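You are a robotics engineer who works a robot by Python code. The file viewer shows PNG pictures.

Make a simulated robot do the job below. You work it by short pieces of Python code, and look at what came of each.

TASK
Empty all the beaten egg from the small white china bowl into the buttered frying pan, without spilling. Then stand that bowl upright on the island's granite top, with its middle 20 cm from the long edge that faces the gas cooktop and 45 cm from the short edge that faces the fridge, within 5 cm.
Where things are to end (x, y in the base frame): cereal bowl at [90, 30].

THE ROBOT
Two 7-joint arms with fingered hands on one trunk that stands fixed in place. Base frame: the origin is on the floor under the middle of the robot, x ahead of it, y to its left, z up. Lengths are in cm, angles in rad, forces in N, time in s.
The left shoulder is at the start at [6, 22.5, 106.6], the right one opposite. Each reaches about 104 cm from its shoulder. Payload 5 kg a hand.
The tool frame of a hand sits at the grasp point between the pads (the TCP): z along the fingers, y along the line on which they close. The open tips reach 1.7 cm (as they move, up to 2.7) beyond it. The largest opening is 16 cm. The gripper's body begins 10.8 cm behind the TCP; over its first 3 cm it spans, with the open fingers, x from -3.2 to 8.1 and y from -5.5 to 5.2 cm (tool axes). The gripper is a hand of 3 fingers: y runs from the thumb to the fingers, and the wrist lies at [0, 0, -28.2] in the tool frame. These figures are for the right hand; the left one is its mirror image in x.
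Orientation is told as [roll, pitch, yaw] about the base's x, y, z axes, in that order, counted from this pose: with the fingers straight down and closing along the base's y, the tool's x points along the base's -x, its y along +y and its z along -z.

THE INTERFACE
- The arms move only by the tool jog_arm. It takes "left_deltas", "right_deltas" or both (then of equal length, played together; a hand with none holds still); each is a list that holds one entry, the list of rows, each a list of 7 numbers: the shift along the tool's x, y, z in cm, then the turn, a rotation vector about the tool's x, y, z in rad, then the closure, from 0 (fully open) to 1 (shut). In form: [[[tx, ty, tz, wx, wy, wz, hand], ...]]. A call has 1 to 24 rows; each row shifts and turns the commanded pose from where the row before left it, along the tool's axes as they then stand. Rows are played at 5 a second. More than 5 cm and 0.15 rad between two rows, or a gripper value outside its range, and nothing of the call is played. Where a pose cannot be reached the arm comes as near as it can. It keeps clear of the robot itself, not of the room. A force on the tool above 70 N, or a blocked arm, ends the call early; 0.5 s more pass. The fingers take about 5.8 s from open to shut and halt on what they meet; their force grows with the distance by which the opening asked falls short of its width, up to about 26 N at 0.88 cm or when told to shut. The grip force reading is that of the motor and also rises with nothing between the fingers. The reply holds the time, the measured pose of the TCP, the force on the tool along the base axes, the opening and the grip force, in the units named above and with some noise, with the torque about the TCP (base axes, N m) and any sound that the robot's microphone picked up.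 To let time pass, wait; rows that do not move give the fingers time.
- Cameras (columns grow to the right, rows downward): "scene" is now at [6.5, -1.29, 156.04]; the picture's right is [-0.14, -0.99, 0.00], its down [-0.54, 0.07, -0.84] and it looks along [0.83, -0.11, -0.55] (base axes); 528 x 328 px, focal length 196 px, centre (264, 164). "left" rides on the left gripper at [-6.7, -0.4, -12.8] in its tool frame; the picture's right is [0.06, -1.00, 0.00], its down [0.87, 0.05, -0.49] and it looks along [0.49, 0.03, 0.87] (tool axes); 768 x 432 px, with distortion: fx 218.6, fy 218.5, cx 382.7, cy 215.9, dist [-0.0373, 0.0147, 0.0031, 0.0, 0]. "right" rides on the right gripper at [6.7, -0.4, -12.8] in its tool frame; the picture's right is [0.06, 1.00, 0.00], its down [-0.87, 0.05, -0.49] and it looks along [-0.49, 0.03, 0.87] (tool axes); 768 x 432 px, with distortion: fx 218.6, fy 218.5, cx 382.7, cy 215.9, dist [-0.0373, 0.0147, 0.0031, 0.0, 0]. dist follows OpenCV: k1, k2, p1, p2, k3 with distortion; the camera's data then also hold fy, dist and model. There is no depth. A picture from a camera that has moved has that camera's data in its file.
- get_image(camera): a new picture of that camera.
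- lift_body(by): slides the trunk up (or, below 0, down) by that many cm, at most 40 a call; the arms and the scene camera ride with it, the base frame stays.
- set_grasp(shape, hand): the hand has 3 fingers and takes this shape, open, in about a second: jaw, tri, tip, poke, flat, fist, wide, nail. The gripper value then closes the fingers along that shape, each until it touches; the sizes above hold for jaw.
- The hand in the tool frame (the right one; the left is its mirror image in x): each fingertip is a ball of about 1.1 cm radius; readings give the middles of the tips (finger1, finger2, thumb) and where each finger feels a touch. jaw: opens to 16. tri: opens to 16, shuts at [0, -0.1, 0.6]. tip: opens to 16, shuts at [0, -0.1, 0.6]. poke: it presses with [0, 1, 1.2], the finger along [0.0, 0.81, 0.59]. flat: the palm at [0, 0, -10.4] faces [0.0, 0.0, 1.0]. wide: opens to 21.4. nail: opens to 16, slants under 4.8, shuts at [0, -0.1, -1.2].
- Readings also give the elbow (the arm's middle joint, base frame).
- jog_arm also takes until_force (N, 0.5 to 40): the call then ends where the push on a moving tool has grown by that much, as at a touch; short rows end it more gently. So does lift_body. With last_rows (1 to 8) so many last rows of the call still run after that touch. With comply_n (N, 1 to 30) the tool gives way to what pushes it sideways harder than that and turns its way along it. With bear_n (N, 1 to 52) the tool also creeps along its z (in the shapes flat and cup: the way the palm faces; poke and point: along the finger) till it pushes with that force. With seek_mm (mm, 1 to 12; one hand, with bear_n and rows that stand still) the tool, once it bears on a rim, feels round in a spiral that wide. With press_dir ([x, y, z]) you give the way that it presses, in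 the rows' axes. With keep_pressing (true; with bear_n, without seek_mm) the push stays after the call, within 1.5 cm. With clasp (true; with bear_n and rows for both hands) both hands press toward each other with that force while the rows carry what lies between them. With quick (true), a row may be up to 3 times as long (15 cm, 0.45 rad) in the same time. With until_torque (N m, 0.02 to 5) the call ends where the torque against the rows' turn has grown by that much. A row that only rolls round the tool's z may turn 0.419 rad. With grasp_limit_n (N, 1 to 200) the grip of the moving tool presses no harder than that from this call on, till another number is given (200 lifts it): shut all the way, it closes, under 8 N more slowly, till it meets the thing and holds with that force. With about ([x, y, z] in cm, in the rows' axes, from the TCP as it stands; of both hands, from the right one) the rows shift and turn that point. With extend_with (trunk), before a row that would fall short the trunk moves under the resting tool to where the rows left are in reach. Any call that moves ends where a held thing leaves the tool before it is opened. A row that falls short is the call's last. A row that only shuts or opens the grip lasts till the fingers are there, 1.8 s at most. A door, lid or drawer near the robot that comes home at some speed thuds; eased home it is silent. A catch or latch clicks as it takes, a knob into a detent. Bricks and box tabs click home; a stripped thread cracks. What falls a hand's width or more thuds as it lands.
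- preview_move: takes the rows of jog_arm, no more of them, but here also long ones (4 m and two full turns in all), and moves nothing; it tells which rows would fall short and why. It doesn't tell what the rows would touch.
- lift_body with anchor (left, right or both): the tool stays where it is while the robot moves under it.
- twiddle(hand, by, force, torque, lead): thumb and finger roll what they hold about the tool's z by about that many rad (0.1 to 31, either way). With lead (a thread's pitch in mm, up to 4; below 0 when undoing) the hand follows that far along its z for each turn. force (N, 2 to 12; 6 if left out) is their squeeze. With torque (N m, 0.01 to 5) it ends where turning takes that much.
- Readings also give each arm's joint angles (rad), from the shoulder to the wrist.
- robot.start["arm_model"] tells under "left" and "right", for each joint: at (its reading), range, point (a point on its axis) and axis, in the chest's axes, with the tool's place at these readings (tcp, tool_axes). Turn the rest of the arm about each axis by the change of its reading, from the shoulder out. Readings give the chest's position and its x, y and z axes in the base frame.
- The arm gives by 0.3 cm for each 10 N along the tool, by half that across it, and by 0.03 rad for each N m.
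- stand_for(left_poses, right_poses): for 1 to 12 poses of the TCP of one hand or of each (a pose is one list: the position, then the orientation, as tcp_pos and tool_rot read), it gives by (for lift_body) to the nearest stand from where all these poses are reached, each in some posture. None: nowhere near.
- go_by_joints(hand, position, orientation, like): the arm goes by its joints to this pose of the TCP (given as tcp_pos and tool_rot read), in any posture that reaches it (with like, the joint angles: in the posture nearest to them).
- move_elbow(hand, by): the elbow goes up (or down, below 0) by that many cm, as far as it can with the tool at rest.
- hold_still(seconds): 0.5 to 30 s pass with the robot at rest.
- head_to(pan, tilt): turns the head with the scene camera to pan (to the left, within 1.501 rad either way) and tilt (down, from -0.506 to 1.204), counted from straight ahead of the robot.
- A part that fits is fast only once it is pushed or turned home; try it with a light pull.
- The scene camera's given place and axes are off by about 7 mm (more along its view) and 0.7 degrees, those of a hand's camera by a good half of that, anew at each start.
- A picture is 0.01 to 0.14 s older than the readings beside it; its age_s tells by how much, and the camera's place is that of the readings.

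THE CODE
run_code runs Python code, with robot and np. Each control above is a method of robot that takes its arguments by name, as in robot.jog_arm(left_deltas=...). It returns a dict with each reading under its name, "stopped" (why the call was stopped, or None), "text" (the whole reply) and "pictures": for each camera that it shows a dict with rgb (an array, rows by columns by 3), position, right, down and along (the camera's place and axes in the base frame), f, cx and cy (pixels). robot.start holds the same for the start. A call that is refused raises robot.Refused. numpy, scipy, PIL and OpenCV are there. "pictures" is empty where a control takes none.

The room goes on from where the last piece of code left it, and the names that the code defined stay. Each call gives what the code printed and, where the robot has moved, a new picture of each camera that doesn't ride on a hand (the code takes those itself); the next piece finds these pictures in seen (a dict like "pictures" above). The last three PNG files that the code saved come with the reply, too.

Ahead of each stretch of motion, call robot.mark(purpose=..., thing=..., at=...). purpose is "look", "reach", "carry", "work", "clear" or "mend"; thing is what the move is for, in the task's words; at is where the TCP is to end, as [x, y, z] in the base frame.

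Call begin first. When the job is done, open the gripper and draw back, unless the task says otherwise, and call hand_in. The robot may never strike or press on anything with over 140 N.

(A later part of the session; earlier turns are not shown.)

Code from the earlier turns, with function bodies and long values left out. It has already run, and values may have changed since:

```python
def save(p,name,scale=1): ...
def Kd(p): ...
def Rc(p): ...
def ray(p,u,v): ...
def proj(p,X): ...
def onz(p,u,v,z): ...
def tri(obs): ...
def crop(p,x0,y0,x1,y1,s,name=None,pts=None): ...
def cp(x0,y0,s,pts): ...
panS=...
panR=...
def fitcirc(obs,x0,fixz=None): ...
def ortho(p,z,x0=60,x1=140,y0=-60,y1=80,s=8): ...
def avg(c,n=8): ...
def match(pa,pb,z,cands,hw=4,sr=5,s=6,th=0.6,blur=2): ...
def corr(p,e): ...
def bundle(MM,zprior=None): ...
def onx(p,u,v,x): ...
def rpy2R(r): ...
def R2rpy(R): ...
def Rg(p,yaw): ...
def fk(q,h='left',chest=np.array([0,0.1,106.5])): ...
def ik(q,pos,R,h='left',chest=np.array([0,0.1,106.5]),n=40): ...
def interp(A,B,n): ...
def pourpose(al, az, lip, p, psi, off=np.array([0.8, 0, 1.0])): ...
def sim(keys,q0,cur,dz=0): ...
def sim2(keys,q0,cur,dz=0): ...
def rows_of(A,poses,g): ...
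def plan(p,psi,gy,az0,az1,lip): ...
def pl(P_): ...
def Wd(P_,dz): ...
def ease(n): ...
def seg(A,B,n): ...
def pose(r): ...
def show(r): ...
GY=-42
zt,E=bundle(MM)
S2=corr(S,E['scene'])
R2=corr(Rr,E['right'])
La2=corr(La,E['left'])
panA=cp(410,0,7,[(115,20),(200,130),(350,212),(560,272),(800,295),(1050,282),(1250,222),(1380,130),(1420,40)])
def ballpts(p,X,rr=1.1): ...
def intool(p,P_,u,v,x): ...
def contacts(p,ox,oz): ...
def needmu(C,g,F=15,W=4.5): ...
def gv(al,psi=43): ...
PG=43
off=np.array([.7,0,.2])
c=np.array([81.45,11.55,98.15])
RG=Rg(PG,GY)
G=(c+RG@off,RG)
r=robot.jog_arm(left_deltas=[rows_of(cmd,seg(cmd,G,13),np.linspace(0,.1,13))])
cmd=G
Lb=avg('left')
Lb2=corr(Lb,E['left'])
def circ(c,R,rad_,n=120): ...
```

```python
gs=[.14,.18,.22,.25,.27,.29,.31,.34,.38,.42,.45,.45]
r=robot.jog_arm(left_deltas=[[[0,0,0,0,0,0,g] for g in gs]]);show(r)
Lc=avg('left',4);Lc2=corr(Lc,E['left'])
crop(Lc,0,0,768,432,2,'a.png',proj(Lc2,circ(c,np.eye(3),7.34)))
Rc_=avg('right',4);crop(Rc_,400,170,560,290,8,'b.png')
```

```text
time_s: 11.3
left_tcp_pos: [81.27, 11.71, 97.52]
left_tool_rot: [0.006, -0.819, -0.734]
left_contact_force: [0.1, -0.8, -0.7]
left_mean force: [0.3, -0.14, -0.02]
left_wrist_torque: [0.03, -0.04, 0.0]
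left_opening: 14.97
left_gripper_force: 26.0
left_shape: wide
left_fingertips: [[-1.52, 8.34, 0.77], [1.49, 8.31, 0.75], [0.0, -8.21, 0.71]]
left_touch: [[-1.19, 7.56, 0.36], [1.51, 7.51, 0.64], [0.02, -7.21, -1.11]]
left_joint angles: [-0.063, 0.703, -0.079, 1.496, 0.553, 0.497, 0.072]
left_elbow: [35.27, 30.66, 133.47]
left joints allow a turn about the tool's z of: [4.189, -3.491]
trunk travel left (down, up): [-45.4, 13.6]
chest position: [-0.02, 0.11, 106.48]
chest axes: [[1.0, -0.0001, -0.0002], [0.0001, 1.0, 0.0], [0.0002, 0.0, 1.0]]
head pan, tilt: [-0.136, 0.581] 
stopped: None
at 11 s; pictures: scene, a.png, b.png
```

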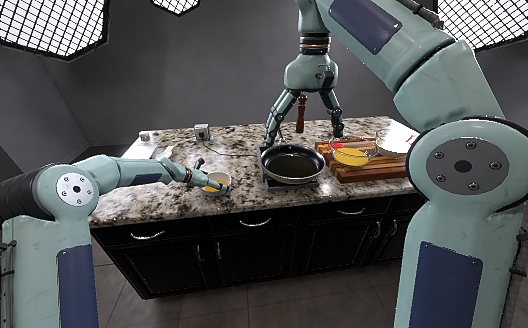

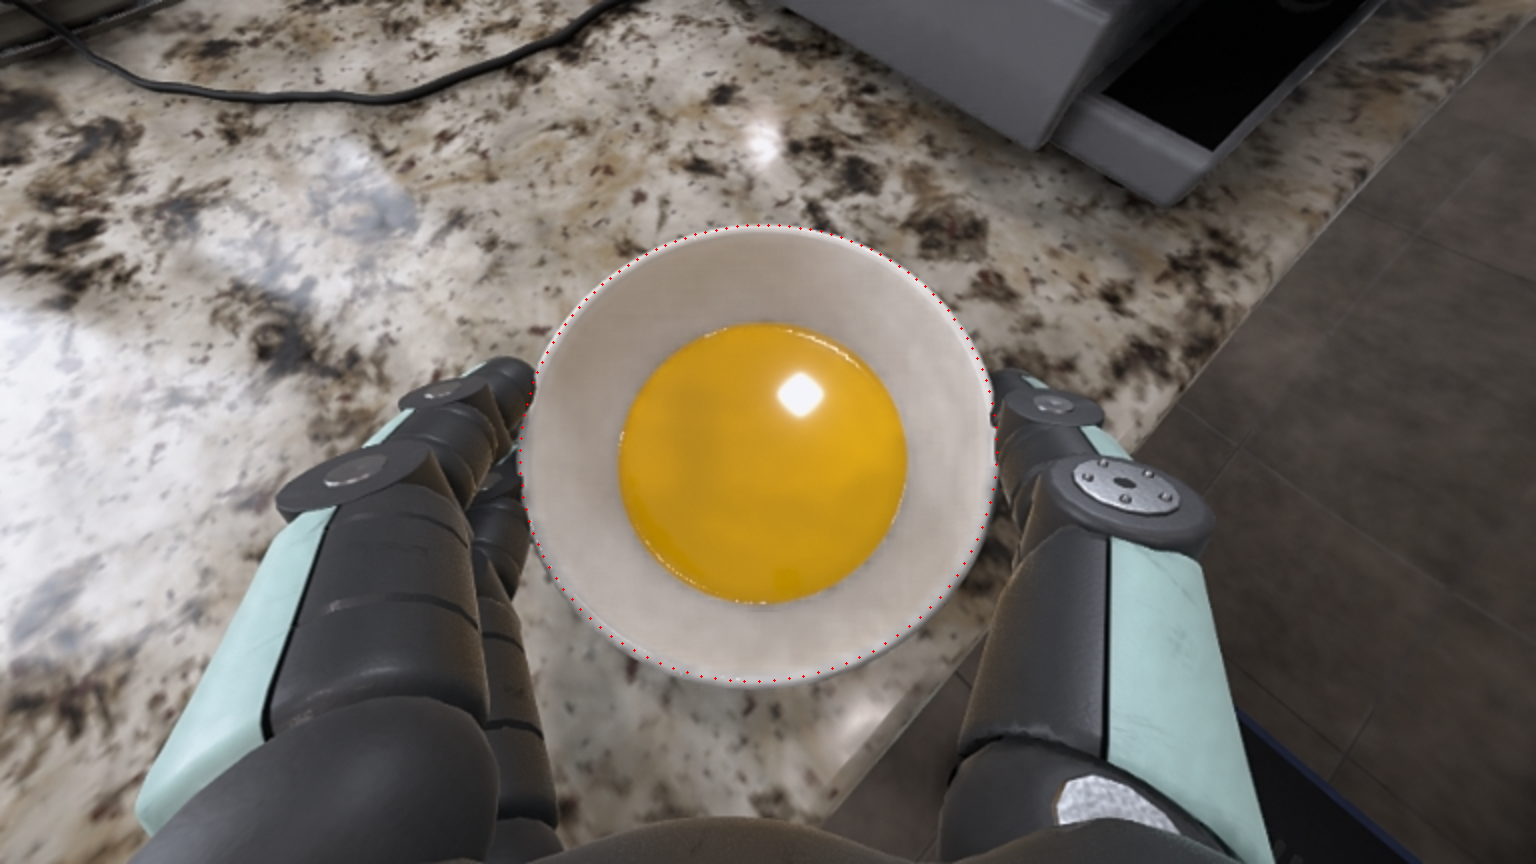

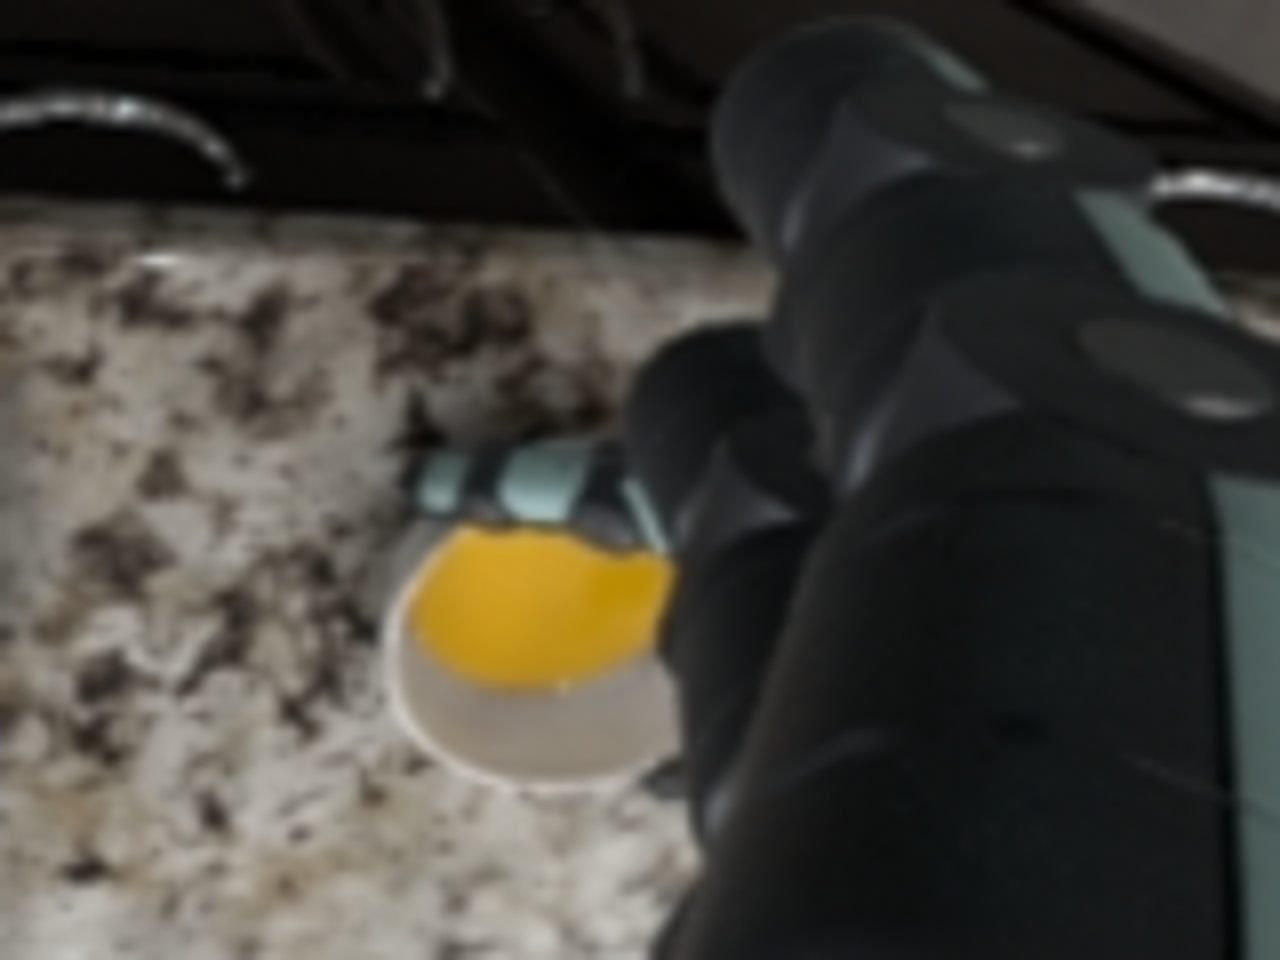

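```python
Pgrasp=pose(r)
robot.mark(purpose='carry',thing='small white china bowl',at=[81.3,11.7,110.8])
r=robot.lift_body(by=2);show(r)
Ld=avg('left',4)
crop(Ld,0,0,768,432,2,'a.png',proj(Lc2,circ(c,np.eye(3),7.34)))
```

```text
time_s: 12.3
left_tcp_pos: [81.1, 11.82, 99.42]
left_tool_rot: [0.0, -0.817, -0.731]
left_contact_force: [0.1, -1.5, -4.6]
left_wrist_torque: [-0.01, 0.02, 0.03]
left_opening: 14.96
left_gripper_force: 26.2
left_shape: wide
left_fingertips: [[-1.52, 8.34, 0.77], [1.49, 8.31, 0.75], [0.0, -8.21, 0.71]]
left_touch: [[-1.17, 7.54, 0.17], [1.5, 7.5, 0.71], [0.14, -7.32, -1.11]]
left_joint angles: [-0.058, 0.703, -0.073, 1.494, 0.546, 0.501, 0.077]
left_elbow: [35.17, 30.76, 135.54]
trunk travel left (down, up): [-47.4, 11.6]
chest position: [0.12, 0.03, 108.45]
chest axes: [[1.0, 0.0001, -0.0005], [-0.0001, 1.0, -0.0001], [0.0005, 0.0001, 1.0]]
head pan, tilt: [-0.136, 0.581] 
stopped: None
at 12 s; pictures: scene, a.png
```

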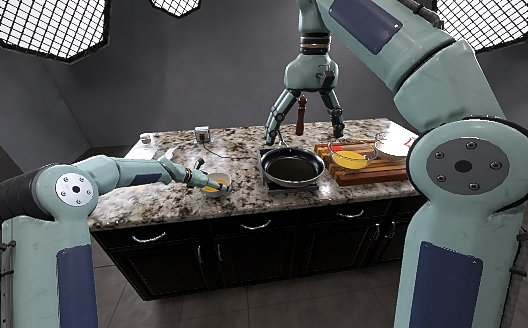

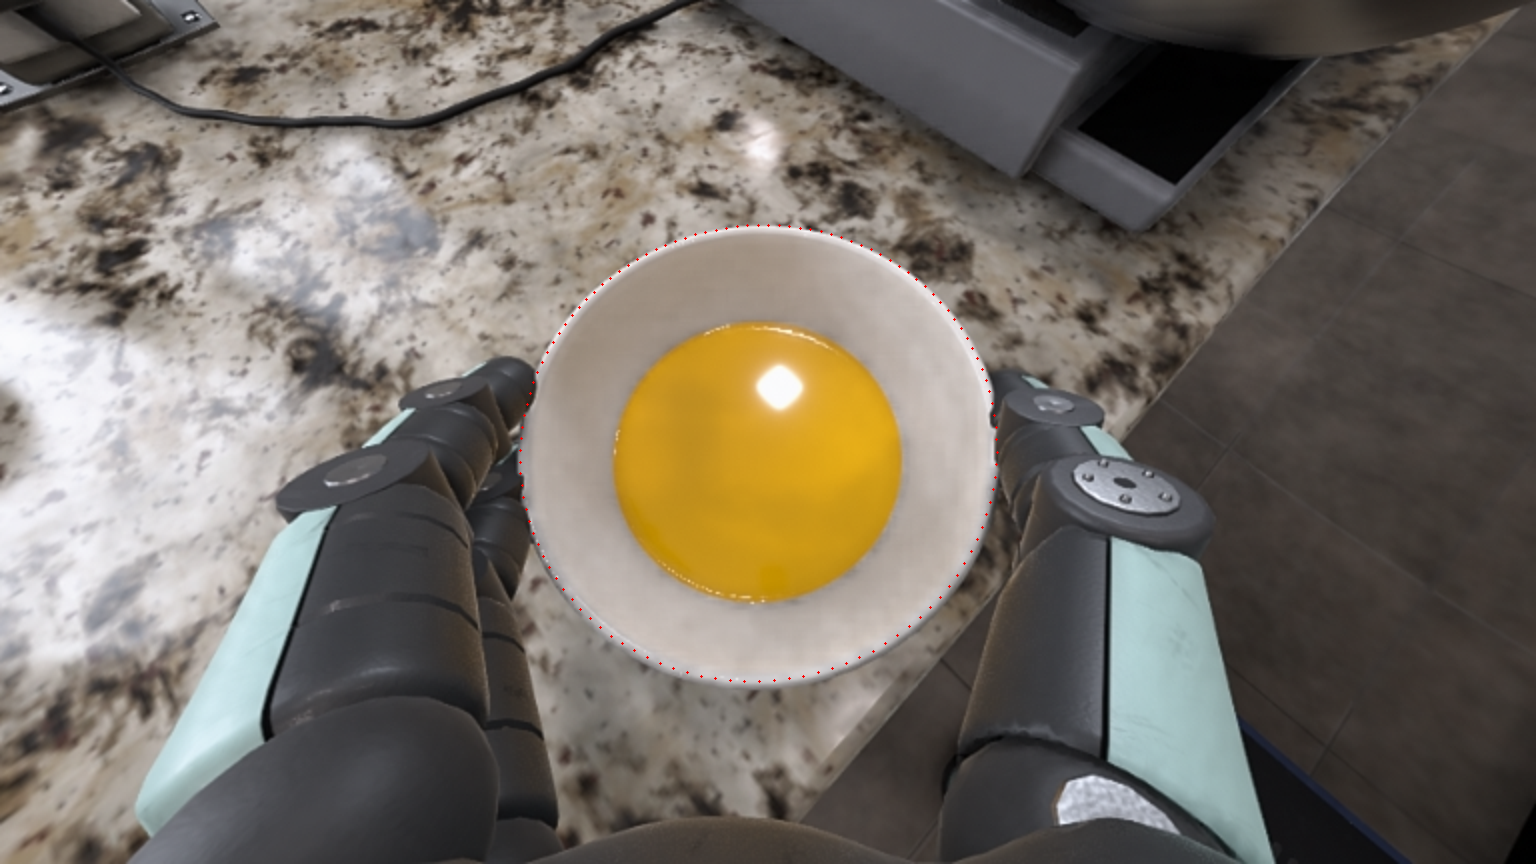

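```python
r=robot.lift_body(by=11.3);show(r)
Le=avg('left',4)
rimpx=proj(Lc2,circ(c,np.eye(3),7.34))
crop(Le,0,0,768,432,2,'a.png',rimpx)
cur=pose(r);PSI=38
def PP(al):
    az=np.interp(al,[15,35,55,70,85,105],[-12,-20,-32,-40,-46,-52])
    lip=np.array([np.interp(al,[15,55,105],[81.3,81.5,83]),np.interp(al,[15,55,105],[-22,-22.3,-23.5]),106.8+np.interp(al,[15,35,55,70],[6.0,3.6,1.2,0])])
    return pourpose(al,az,lip,PG,PSI,off)
K=[('mid',(np.array([82,0,114.]),Rg(PG,-46)))]+[(al,PP(al)) for al in [15,25,35,45,55,65,75,85,95,105]]
sim(K,r['left_joint angles'],cur,13.3)
print(robot.preview_move(left_deltas=[rows_of(cur,[k[1] for k in K],.45)])['text'])
rt=[np.array(r['right_tcp_pos'])+rpy2R(r['right_tool_rot'])@np.array(t) for t in r['right_fingertips']];print(rt)
q=r['left_joint angles'];A=cur
def bowlpts(P_):
    Rb=P_[1]@Rg(PG,0).T;cc=P_[0]-P_[1]@off
    return np.vstack([circ(cc-Rb[:,2]*d_,Rb,r_) for d_,r_ in [(0,7.5),(2,6.9),(3.7,6.1),(5,5.2),(6,4.5),(6.9,3.9)]])
panrim=circ(np.array([85.63,-26.35,104.1]),np.eye(3),15.6,300)
for nm,B in K:
    for P_ in interp(A,B,5): q,e,pts=ik(q,*P_,chest=np.array(r['chest position']))
    A=B;line=np.vstack([np.linspace(pts[i],pts[i+1],20) for i in (2,3,4,5)])
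    bp=bowlpts(B);th=B[0]+B[1]@[0,-8.2,.7]
    print(nm,'to right tips %.1f'%min(np.linalg.norm(line-t,axis=1).min() for t in rt),'bowl low',bp[bp[:,2].argmin()].round(1),'to rim %.1f'%np.linalg.norm(bp[:,None]-panrim,axis=2).min(),'thumb',th.round(1))
```

```text
time_s: 14.2
left_tcp_pos: [81.3, 11.72, 110.81]
left_tool_rot: [0.0, -0.818, -0.732]
left_contact_force: [-0.1, 0.8, -3.8]
left_wrist_torque: [-0.02, -0.02, -0.02]
left_opening: 14.96
left_gripper_force: 25.9
left_shape: wide
left_fingertips: [[-1.52, 8.34, 0.77], [1.49, 8.31, 0.75], [0.0, -8.21, 0.71]]
left_touch: [[-1.22, 7.66, 0.27], [1.53, 7.48, 0.73], [0.17, -7.24, -1.11]]
left_joint angles: [-0.056, 0.703, -0.068, 1.494, 0.538, 0.497, 0.084]
left_elbow: [34.87, 30.97, 146.77]
trunk travel left (down, up): [-58.7, 0.3]
chest position: [0.18, 0.04, 119.85]
chest axes: [[1.0, 0.0, -0.0007], [0.0, 1.0, -0.0002], [0.0007, 0.0002, 1.0]]
head pan, tilt: [-0.136, 0.581] 
stopped: None
mid [ 82.   0. 114.] q [-0.29  0.79 -0.16  1.36  0.47  0.55  0.26] e 0.000 elb [ 36.  24. 147.] wr [ 68.  15. 133.] W 63.6
15 [ 83. -15. 114.] q [-0.68  1.05 -0.49  1.03  0.22  0.72  0.58] e 0.000 elb [ 36.   8. 143.] wr [ 68.  -4. 136.] W 69.6
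25 [ 83. -15. 114.] q [-0.72  1.12 -0.57  0.91  0.1   0.84  0.55] e 0.000 elb [ 36.   6. 141.] wr [ 68.  -7. 137.] W 71.3
35 [ 83. -16. 114.] q [-0.77  1.19 -0.65  0.8  -0.01  0.92  0.52] e 0.000 elb [ 35.   3. 140.] wr [ 68. -11. 137.] W 72.5
45 [ 84. -17. 114.] q [-0.8   1.25 -0.69  0.74 -0.1   0.95  0.44] e 0.000 elb [ 35.   1. 138.] wr [ 67. -14. 137.] W 73.2
55 [ 84. -18. 114.] q [-0.85  1.28 -0.73  0.76 -0.16  0.89  0.39] e 0.000 elb [ 34.  -1. 137.] wr [ 66. -17. 135.] W 73.0
65 [ 84. -19. 114.] q [-0.91  1.31 -0.78  0.81 -0.22  0.79  0.39] e 0.000 elb [ 32.  -3. 137.] wr [ 64. -19. 134.] W 72.5
75 [ 84. -21. 114.] q [-0.99  1.35 -0.85  0.89 -0.28  0.66  0.43] e 0.000 elb [ 30.  -5. 137.] wr [ 61. -21. 131.] W 71.5
85 [ 83. -22. 114.] q [-1.09  1.4  -0.96  0.98 -0.32  0.52  0.51] e 0.000 elb [ 27.  -8. 136.] wr [ 59. -23. 129.] W 70.3
95 [ 83. -23. 115.] q [-1.18  1.5  -1.11  1.06 -0.35  0.4   0.63] e 0.000 elb [ 24. -11. 133.] wr [ 57. -24. 125.] W 69.1
105 [ 82. -24. 114.] q [-1.27  1.65 -1.28  1.14 -0.35  0.28  0.77] e 0.000 elb [ 21. -14. 128.] wr [ 55. -25. 122.] W 67.9
every row is in reach
left fingertips at the last pose, as now bent (base frame): [[83.7, -30.3, 119.8], [84.3, -28.0, 121.5], [80.4, -19.1, 108.1]]
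[array([ 48.7001538 ,  -8.44848563, 147.0969611 ]), array([ 51.75012617,  -8.57153566, 147.0530612 ]), array([ 50.15170013, -26.79994635, 147.149901  ])]
mid to right tips 28.3 bowl low [ 84.9  -3.  107.7] to rim 7.7 thumb [ 76.5  -6.1 113.5]
15 to right tips 11.7 bowl low [ 82.5 -16.9 107.1] to rim 3.9 thumb [ 76.7 -19.8 112. ]
25 to right tips 9.3 bowl low [ 83.1 -16.2 106.9] to rim 4.0 thumb [ 77.  -19.5 111. ]
35 to right tips 7.8 bowl low [ 83.8 -15.7 106.8] to rim 4.1 thumb [ 77.3 -19.2 110. ]
45 to right tips 7.7 bowl low [ 84.8 -15.6 106.9] to rim 4.4 thumb [ 77.7 -18.8 109.1]
55 to right tips 8.4 bowl low [ 85.6 -15.8 107. ] to rim 4.8 thumb [ 78.1 -18.5 108.1]
65 to right tips 10.2 bowl low [ 83.1 -21.  106.9] to rim 5.7 thumb [ 78.8 -18.4 107.6]
75 to right tips 12.9 bowl low [ 82.2 -22.9 106.8] to rim 6.9 thumb [ 79.3 -18.5 107.4]
85 to right tips 16.6 bowl low [ 82.5 -23.1 106.8] to rim 7.5 thumb [ 79.9 -18.7 107.6]
95 to right tips 19.8 bowl low [ 82.8 -23.4 106.8] to rim 7.7 thumb [ 80.3 -18.9 107.8]
105 to right tips 24.0 bowl low [ 83.1 -23.6 106.8] to rim 8.0 thumb [ 80.6 -19.1 108. ]
at 14 s; pictures: scene, a.png
```

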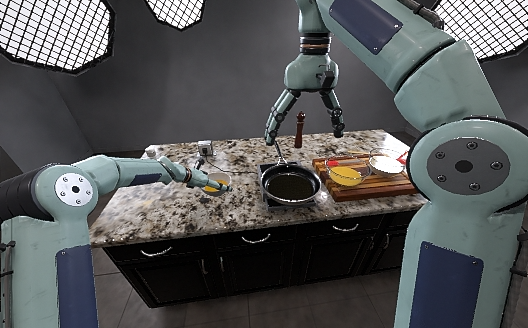

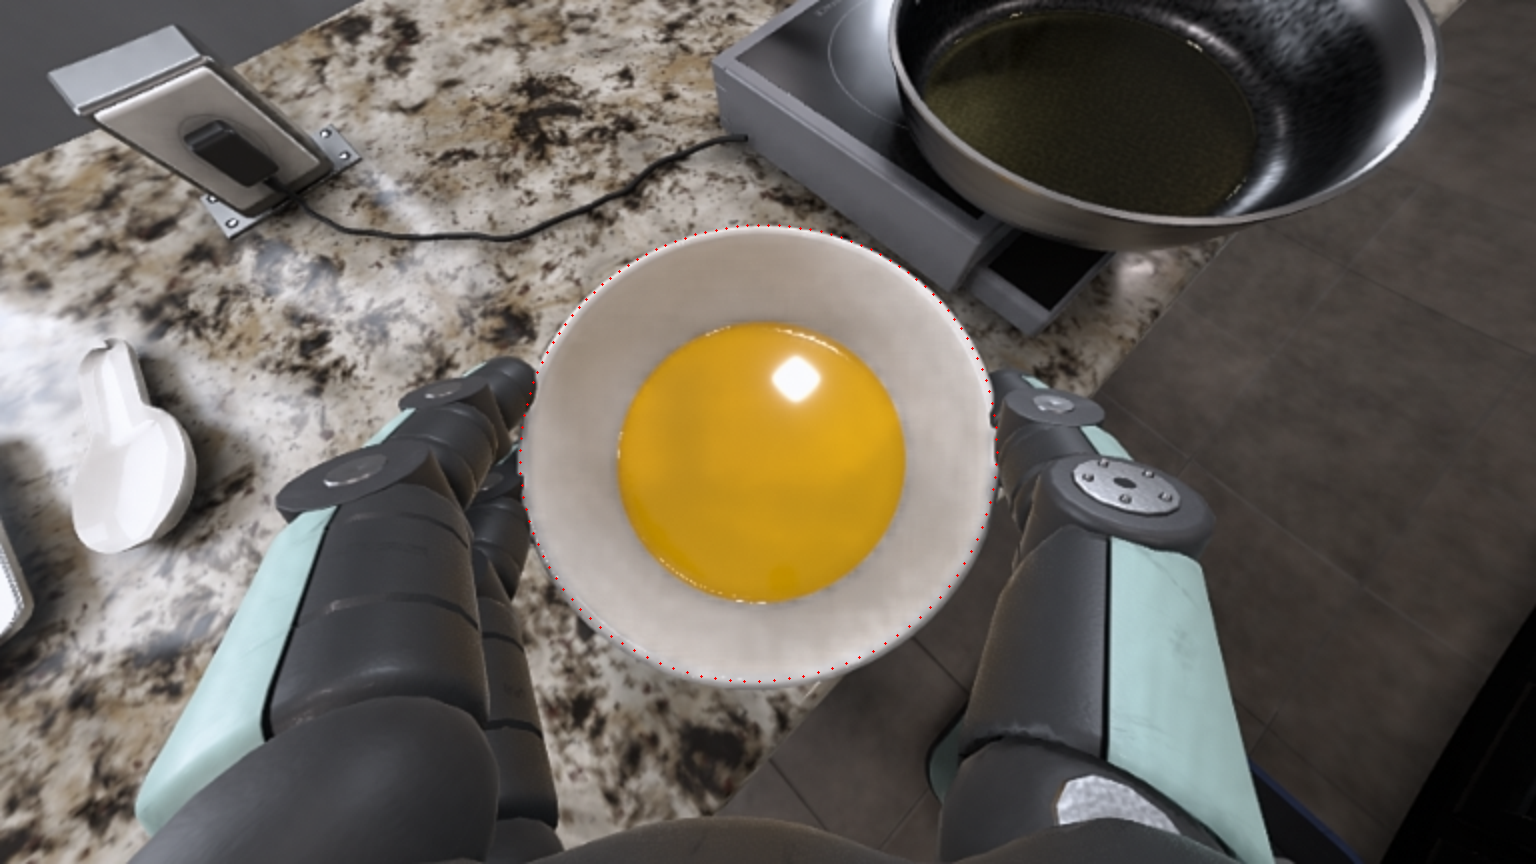

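```python
Le2=corr(Le,E['left'])
panE=cp(0,0,2,[(893,30),(915,100),(980,160),(1080,203),(1180,221),(1280,210),(1380,160),(1437,70)])
print('pan',fitcirc([(S2,panS),(R2,panR),(La2,panA),(Le2,panE)],[90,-25,100,15]))
cmd=(G[0]+[0,0,13.3],G[1]);B=PP(15);n=20;ss=ease(n)
poses=[]
for s in ss:
    p_=cmd[0]+(B[0]-cmd[0])*s
    p_[2]=cmd[0][2]+(B[0][2]-cmd[0][2])*(1-(1-s)**4)
    az=(GY+PSI)+(-12-(GY+PSI))*s; al=15*np.clip((s-.55)/.45,0,1)**2
    poses.append((p_,pourpose(al,az,[0,0,0],PG,PSI,off)[1]))
RA=(np.array(r['right_tcp_pos']),rpy2R(r['right_tool_rot']));RBp=(RA[0]+[0,-18,2],RA[1])
lr=rows_of(cmd,poses,.45);rr_=rows_of(RA,seg(RA,RBp,n),0)
pv=robot.preview_move(left_deltas=[lr],right_deltas=[rr_])['text'];print(pv)
if 'every row is in reach' in pv:
    robot.mark(purpose='carry',thing='small white china bowl',at=[float(v) for v in B[0]])
    r=robot.jog_arm(left_deltas=[lr],right_deltas=[rr_]);show(r);cmd=B;print(B[0],R2rpy(B[1]))
    def look(n=3):
        global Ll,Rl
        Ll=avg('left',n);Rl=avg('right',n)
        crop(Ll,0,0,768,432,2,'a.png',np.vstack([rimpx,proj(corr(Ll,E['left']),panrim[::3])]));crop(Rl,280,170,600,380,4,'b.png')
    look()
```

```text
pan (array([ 85.59, -26.33, 104.13,  15.61]), np.float64(0.187))
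right hand would fall short: row 14, 17 (row 14: joint 6, 7 at its end (1 is at the shoulder); short by 1.2 cm and 0.0 rad; no clear posture reaches the last pose from here; it does with the tool turned by [0.0, -0.262, 0.0] rad about the base axes; with extend_with the robot looks for a place from which the rows are in reach)
left fingertips at the last pose, as now bent (base frame): [[89.8, -10.8, 116.2], [88.6, -8.7, 114.4], [76.6, -19.9, 112.0]]
right fingertips at the last pose, as now bent (base frame): [[48.7, -26.6, 149.2], [51.7, -26.6, 149.2], [50.2, -44.8, 149.3]]
at 14 s; pictures: scene
```

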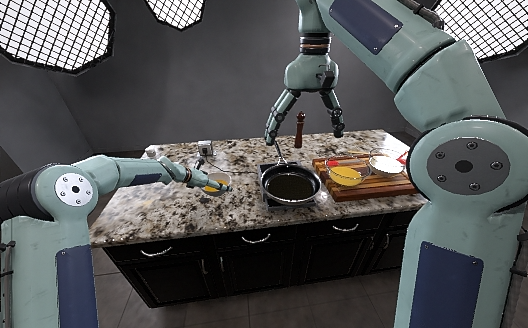

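```python
def look(n=3):
    global Ll,Rl
    Ll=avg('left',n);Rl=avg('right',n)
    crop(Ll,0,0,768,432,2,'a.png',np.vstack([rimpx,proj(corr(Ll,E['left']),panrim[::3])]))
    u,v=proj(Rl,[83,-20,105])[0].astype(int);crop(Rl,u-130,v-90,u+130,v+90,5,'b.png')
RBp=(RA[0]+[2,-18,3],rpy2R([0,-.25,-.1]))
rr_=rows_of(RA,seg(RA,RBp,n),0)
pv=robot.preview_move(left_deltas=[lr],right_deltas=[rr_])['text'];print(pv)
if 'every row is in reach' in pv:
    robot.mark(purpose='carry',thing='small white china bowl',at=[float(v) for v in B[0]])
    r=robot.jog_arm(left_deltas=[lr],right_deltas=[rr_]);show(r);cmd=B;print(B[0],R2rpy(B[1]))
    look()
```

```text
every row is in reach
left fingertips at the last pose, as now bent (base frame): [[89.8, -10.8, 116.2], [88.6, -8.7, 114.4], [76.6, -19.9, 112.0]]
right fingertips at the last pose, as now bent (base frame): [[51.8, -26.5, 149.8], [54.7, -26.8, 150.6], [51.4, -44.7, 150.3]]
time_s: 18.8
left_tcp_pos: [82.47, -14.6, 114.19]
left_tool_rot: [0.257, -0.642, -1.045]
left_contact_force: [-0.4, 0.5, -4.2]
left_wrist_torque: [-0.06, 0.0, 0.03]
left_opening: 14.98
left_gripper_force: 26.0
left_shape: wide
left_fingertips: [[-1.52, 8.34, 0.77], [1.49, 8.31, 0.75], [0.0, -8.21, 0.71]]
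left_touch: [[-1.22, 7.54, 0.35], [1.47, 7.5, 0.73], [0.1, -7.28, -1.1]]
left_joint angles: [-0.672, 1.044, -0.476, 1.038, 0.215, 0.709, 0.586]
left_elbow: [35.57, 8.64, 143.19]
left joints allow a turn about the tool's z of: [4.189, -2.967]
right joints allow a turn about the tool's z of: [5.411, -0.524]
trunk travel left (down, up): [-58.7, 0.3]
chest position: [0.14, 0.01, 119.86]
chest axes: [[1.0, 0.0, -0.0003], [0.0, 1.0, 0.0001], [0.0003, -0.0001, 1.0]]
head pan, tilt: [-0.136, 0.581] 
stopped: None
[ 82.62680378 -14.5028629  114.16765105] [ 0.25723515 -0.64070461 -1.04552294]
at 20 s; pictures: scene, a.png, b.png
```

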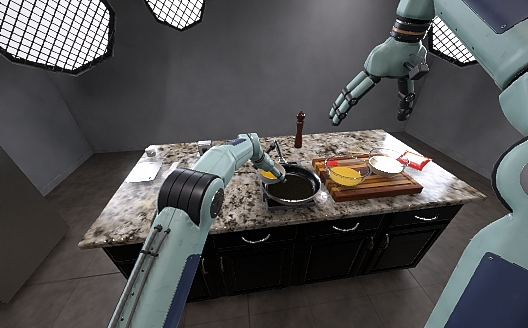

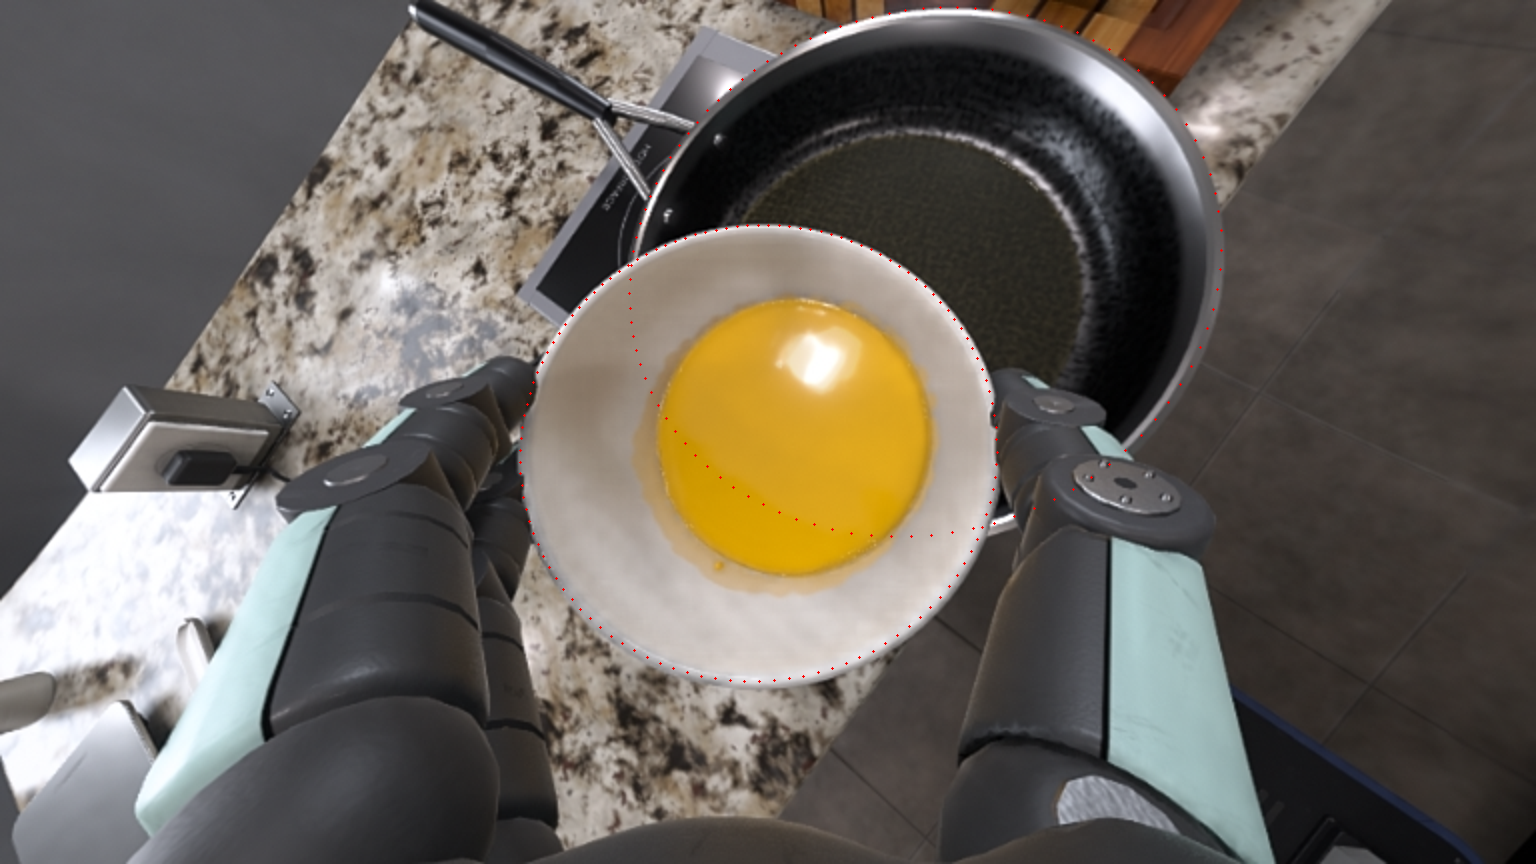

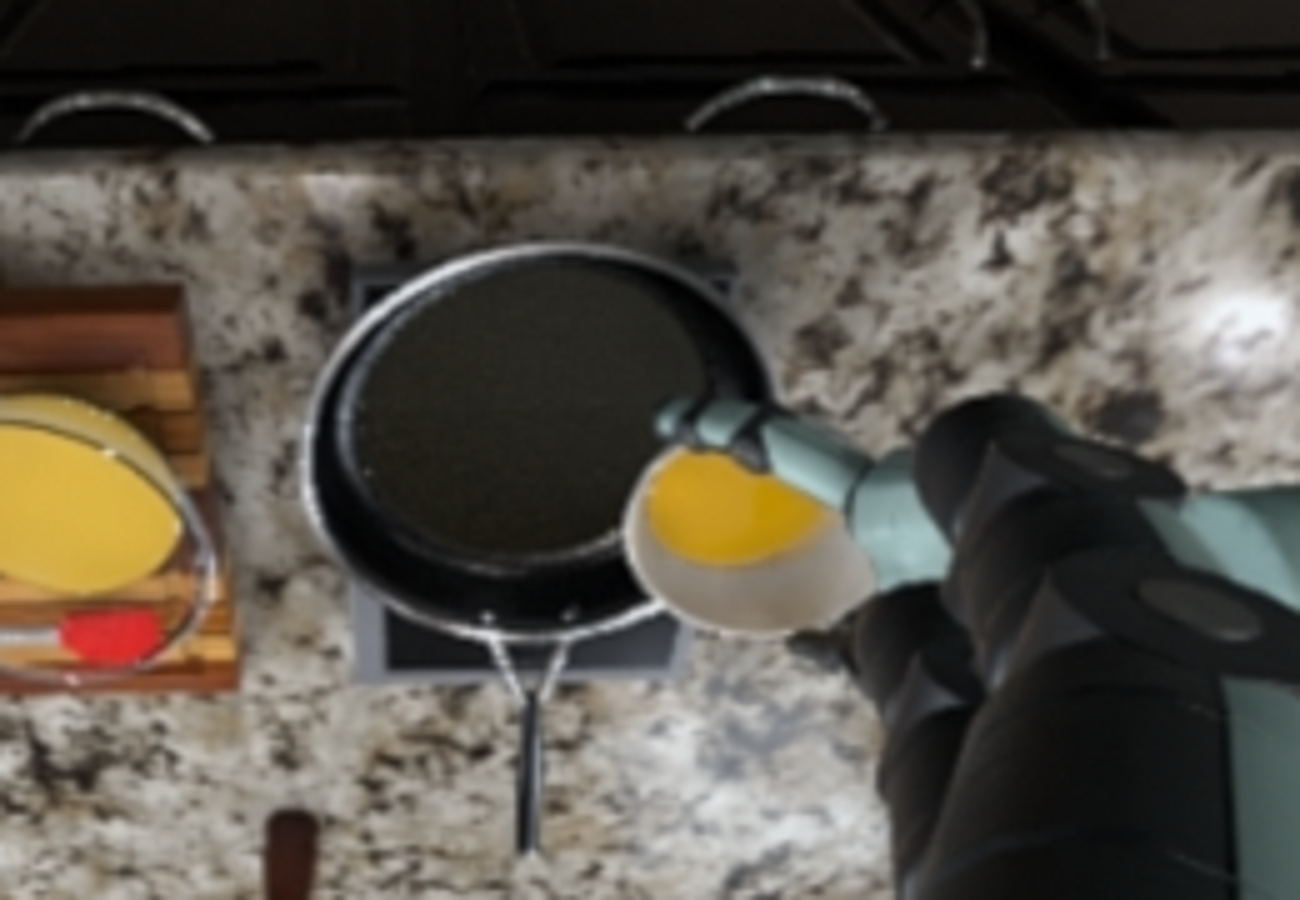

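```python
a1=np.r_[16,18,21,24,27,30,32.5,np.linspace(34.5,57,17)];a2=np.r_[np.linspace(58.4,78,13),80,82.5,85.5,89,92.5,96,99,101.5,103.5,105]
p1=[PP(a) for a in a1];p2=[PP(a) for a in a2]
pv=robot.preview_move(left_deltas=[rows_of(cmd,(p1+p2)[::2],.45)])['text'];print(pv)
if 'every row is in reach' in pv:
    robot.mark(purpose='work',thing='pour the beaten egg from the small white china bowl into the buttered frying pan',at=[float(v) for v in p2[-1][0]])
    r=robot.jog_arm(left_deltas=[rows_of(cmd,p1,.45)]);cmd=p1[-1];show(r)
    mid=robot.get_image(camera='left')['pictures']['left']
    if r['stopped'] is None and np.linalg.norm(pose(r)[0]-cmd[0])<1 and abs(r['left_opening']-14.97)<.2:
        r=robot.jog_arm(left_deltas=[rows_of(cmd,p2,.45)]);cmd=p2[-1];show(r)
    look(1);save(mid,'c.png',2)
```

```text
every row is in reach
left fingertips at the last pose, as now bent (base frame): [[83.9, -30.5, 119.7], [84.4, -28.1, 121.4], [80.5, -19.2, 108.0]]
time_s: 25.1
left_tcp_pos: [83.84, -18.36, 113.82]
left_tool_rot: [0.718, -0.046, -1.584]
left_contact_force: [-0.1, -0.1, -3.5]
left_wrist_torque: [-0.09, 0.04, -0.02]
left_opening: 14.94
left_gripper_force: 26.3
left_shape: wide
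left_fingertips: [[-1.52, 8.34, 0.77], [1.46, 8.14, 0.82], [0.0, -8.21, 0.71]]
left_touch: [[-1.15, 7.61, 0.32], [1.47, 7.41, 0.68], [0.12, -7.23, -1.05]]
left_joint angles: [-0.857, 1.281, -0.717, 0.773, -0.199, 0.869, 0.391]
left_elbow: [33.5, -1.1, 137.33]
left joints allow a turn about the tool's z of: [3.665, -2.967]
trunk travel left (down, up): [-58.7, 0.3]
chest position: [0.15, 0.01, 119.86]
chest axes: [[1.0, 0.0, -0.0004], [0.0, 1.0, 0.0001], [0.0004, -0.0001, 1.0]]
head pan, tilt: [-0.136, 0.581] 
stopped: None
time_s: 30.6
left_tcp_pos: [81.6, -24.31, 114.43]
left_tool_rot: [1.243, 0.638, -1.745]
left_contact_force: [-0.2, 0.3, -3.2]
left_wrist_torque: [-0.06, 0.08, -0.03]
left_opening: 14.9
left_gripper_force: 25.9
left_shape: wide
left_fingertips: [[-1.5, 8.14, 0.7], [1.46, 8.14, 0.82], [0.0, -8.21, 0.71]]
left_touch: [[-1.2, 7.48, 0.25], [1.51, 7.4, 0.71], [0.04, -7.33, -1.17]]
left_joint angles: [-1.271, 1.642, -1.269, 1.143, -0.382, 0.278, 0.794]
left_elbow: [21.46, -13.83, 128.78]
left joints allow a turn about the tool's z of: [4.189, -3.316]
trunk travel left (down, up): [-58.7, 0.3]
chest position: [0.16, -0.01, 119.86]
chest axes: [[1.0, 0.0, -0.0004], [0.0, 1.0, 0.0002], [0.0004, -0.0002, 1.0]]
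head pan, tilt: [-0.136, 0.581] 
stopped: None
at 31 s; pictures: scene, a.png, b.png, c.png
```

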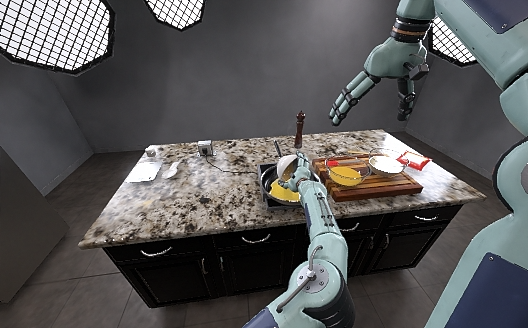

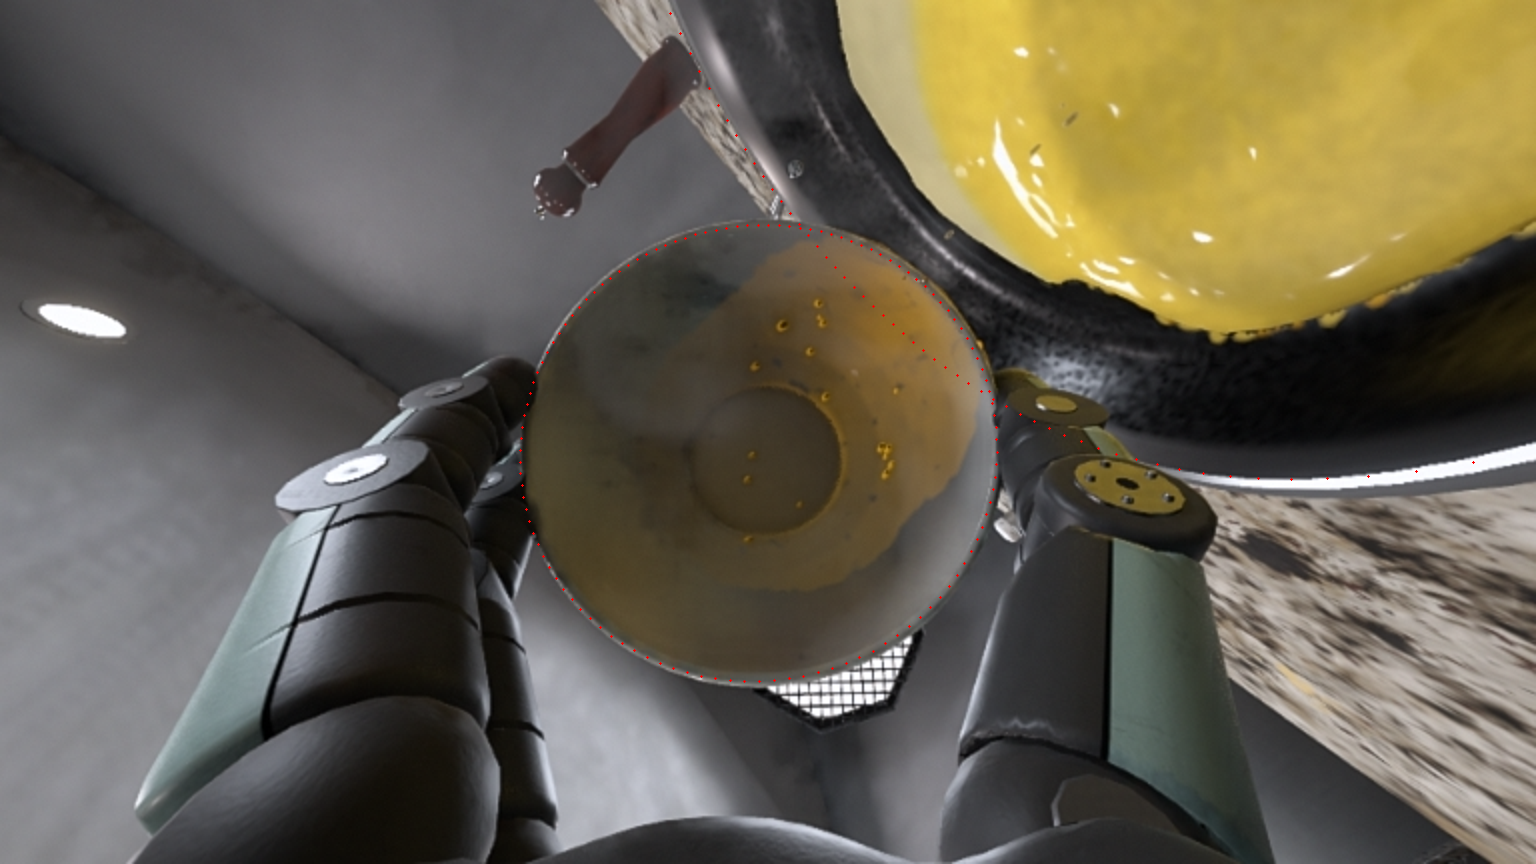

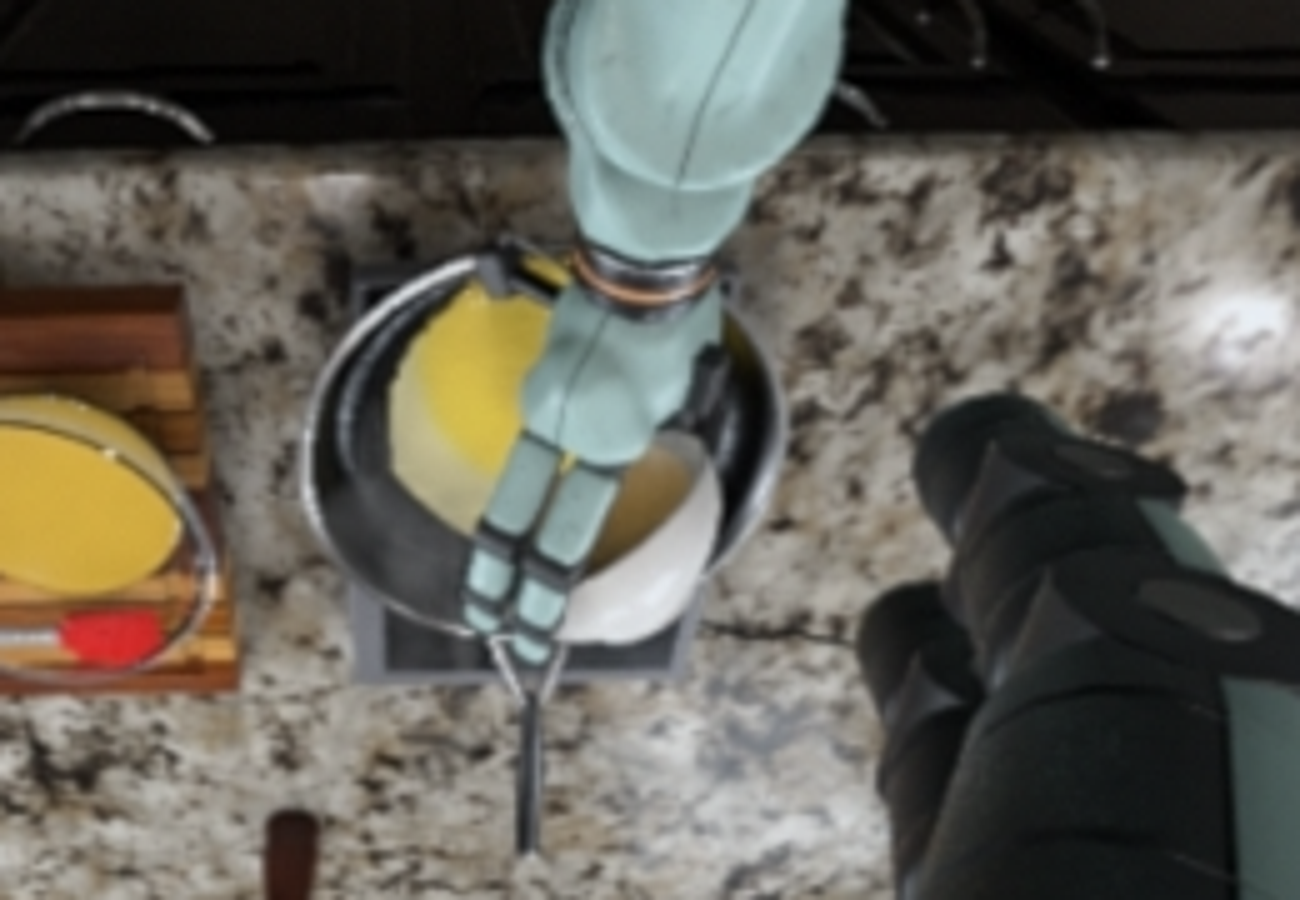

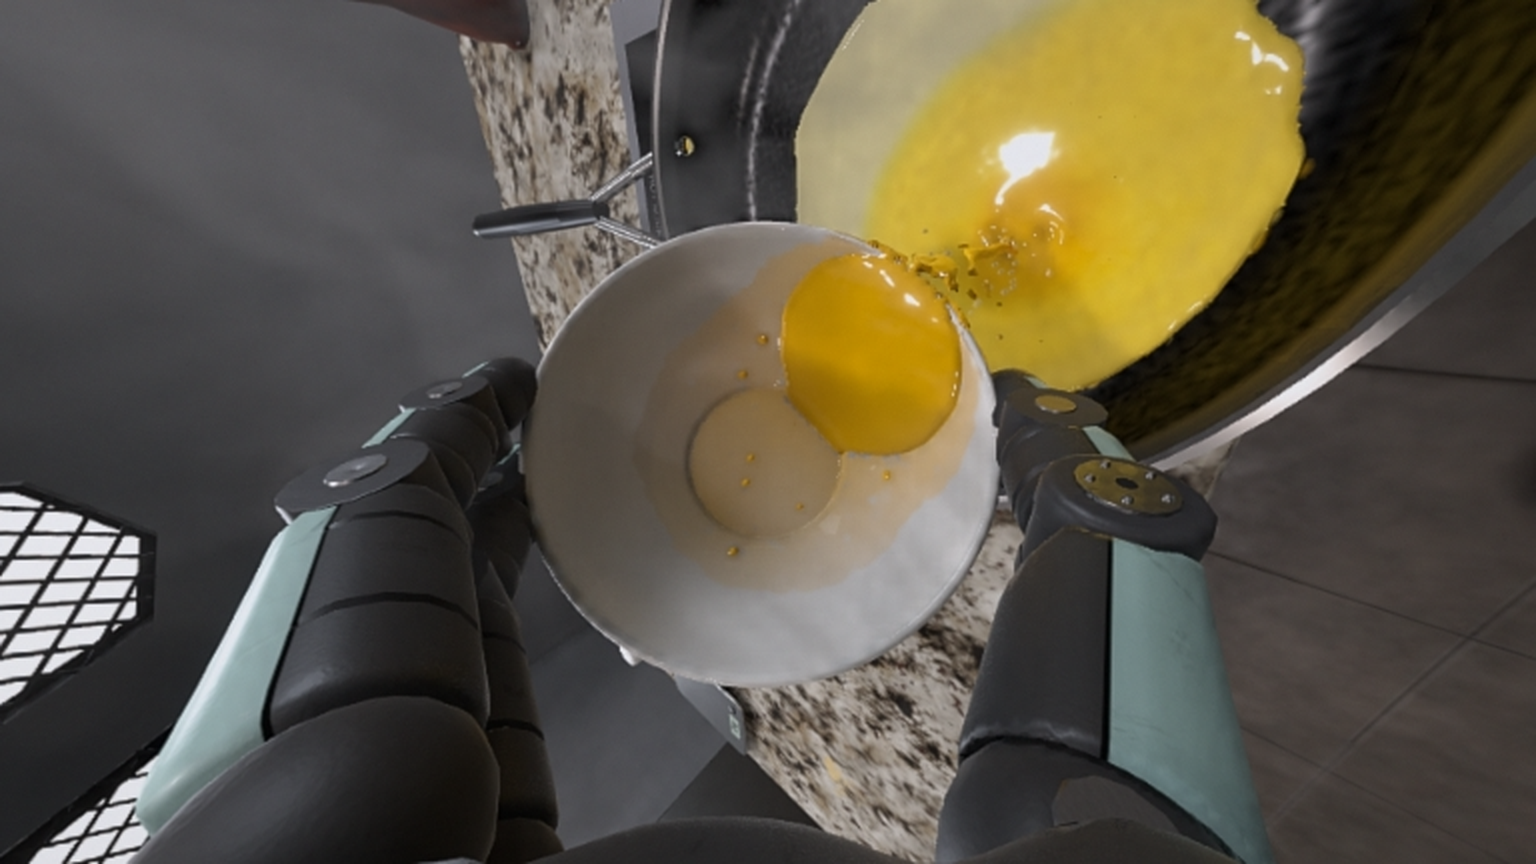

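```python
r=robot.hold_still(seconds=4);print(r['left_mean force'] if 'left_mean force' in r else r['text'],r['left_opening'])
look(2);crop(Ll,240,90,560,360,4,'b.png')
```

```text
[-0.11, -0.02, -3.31] 14.92
at 38 s; pictures: scene, a.png, b.png
```

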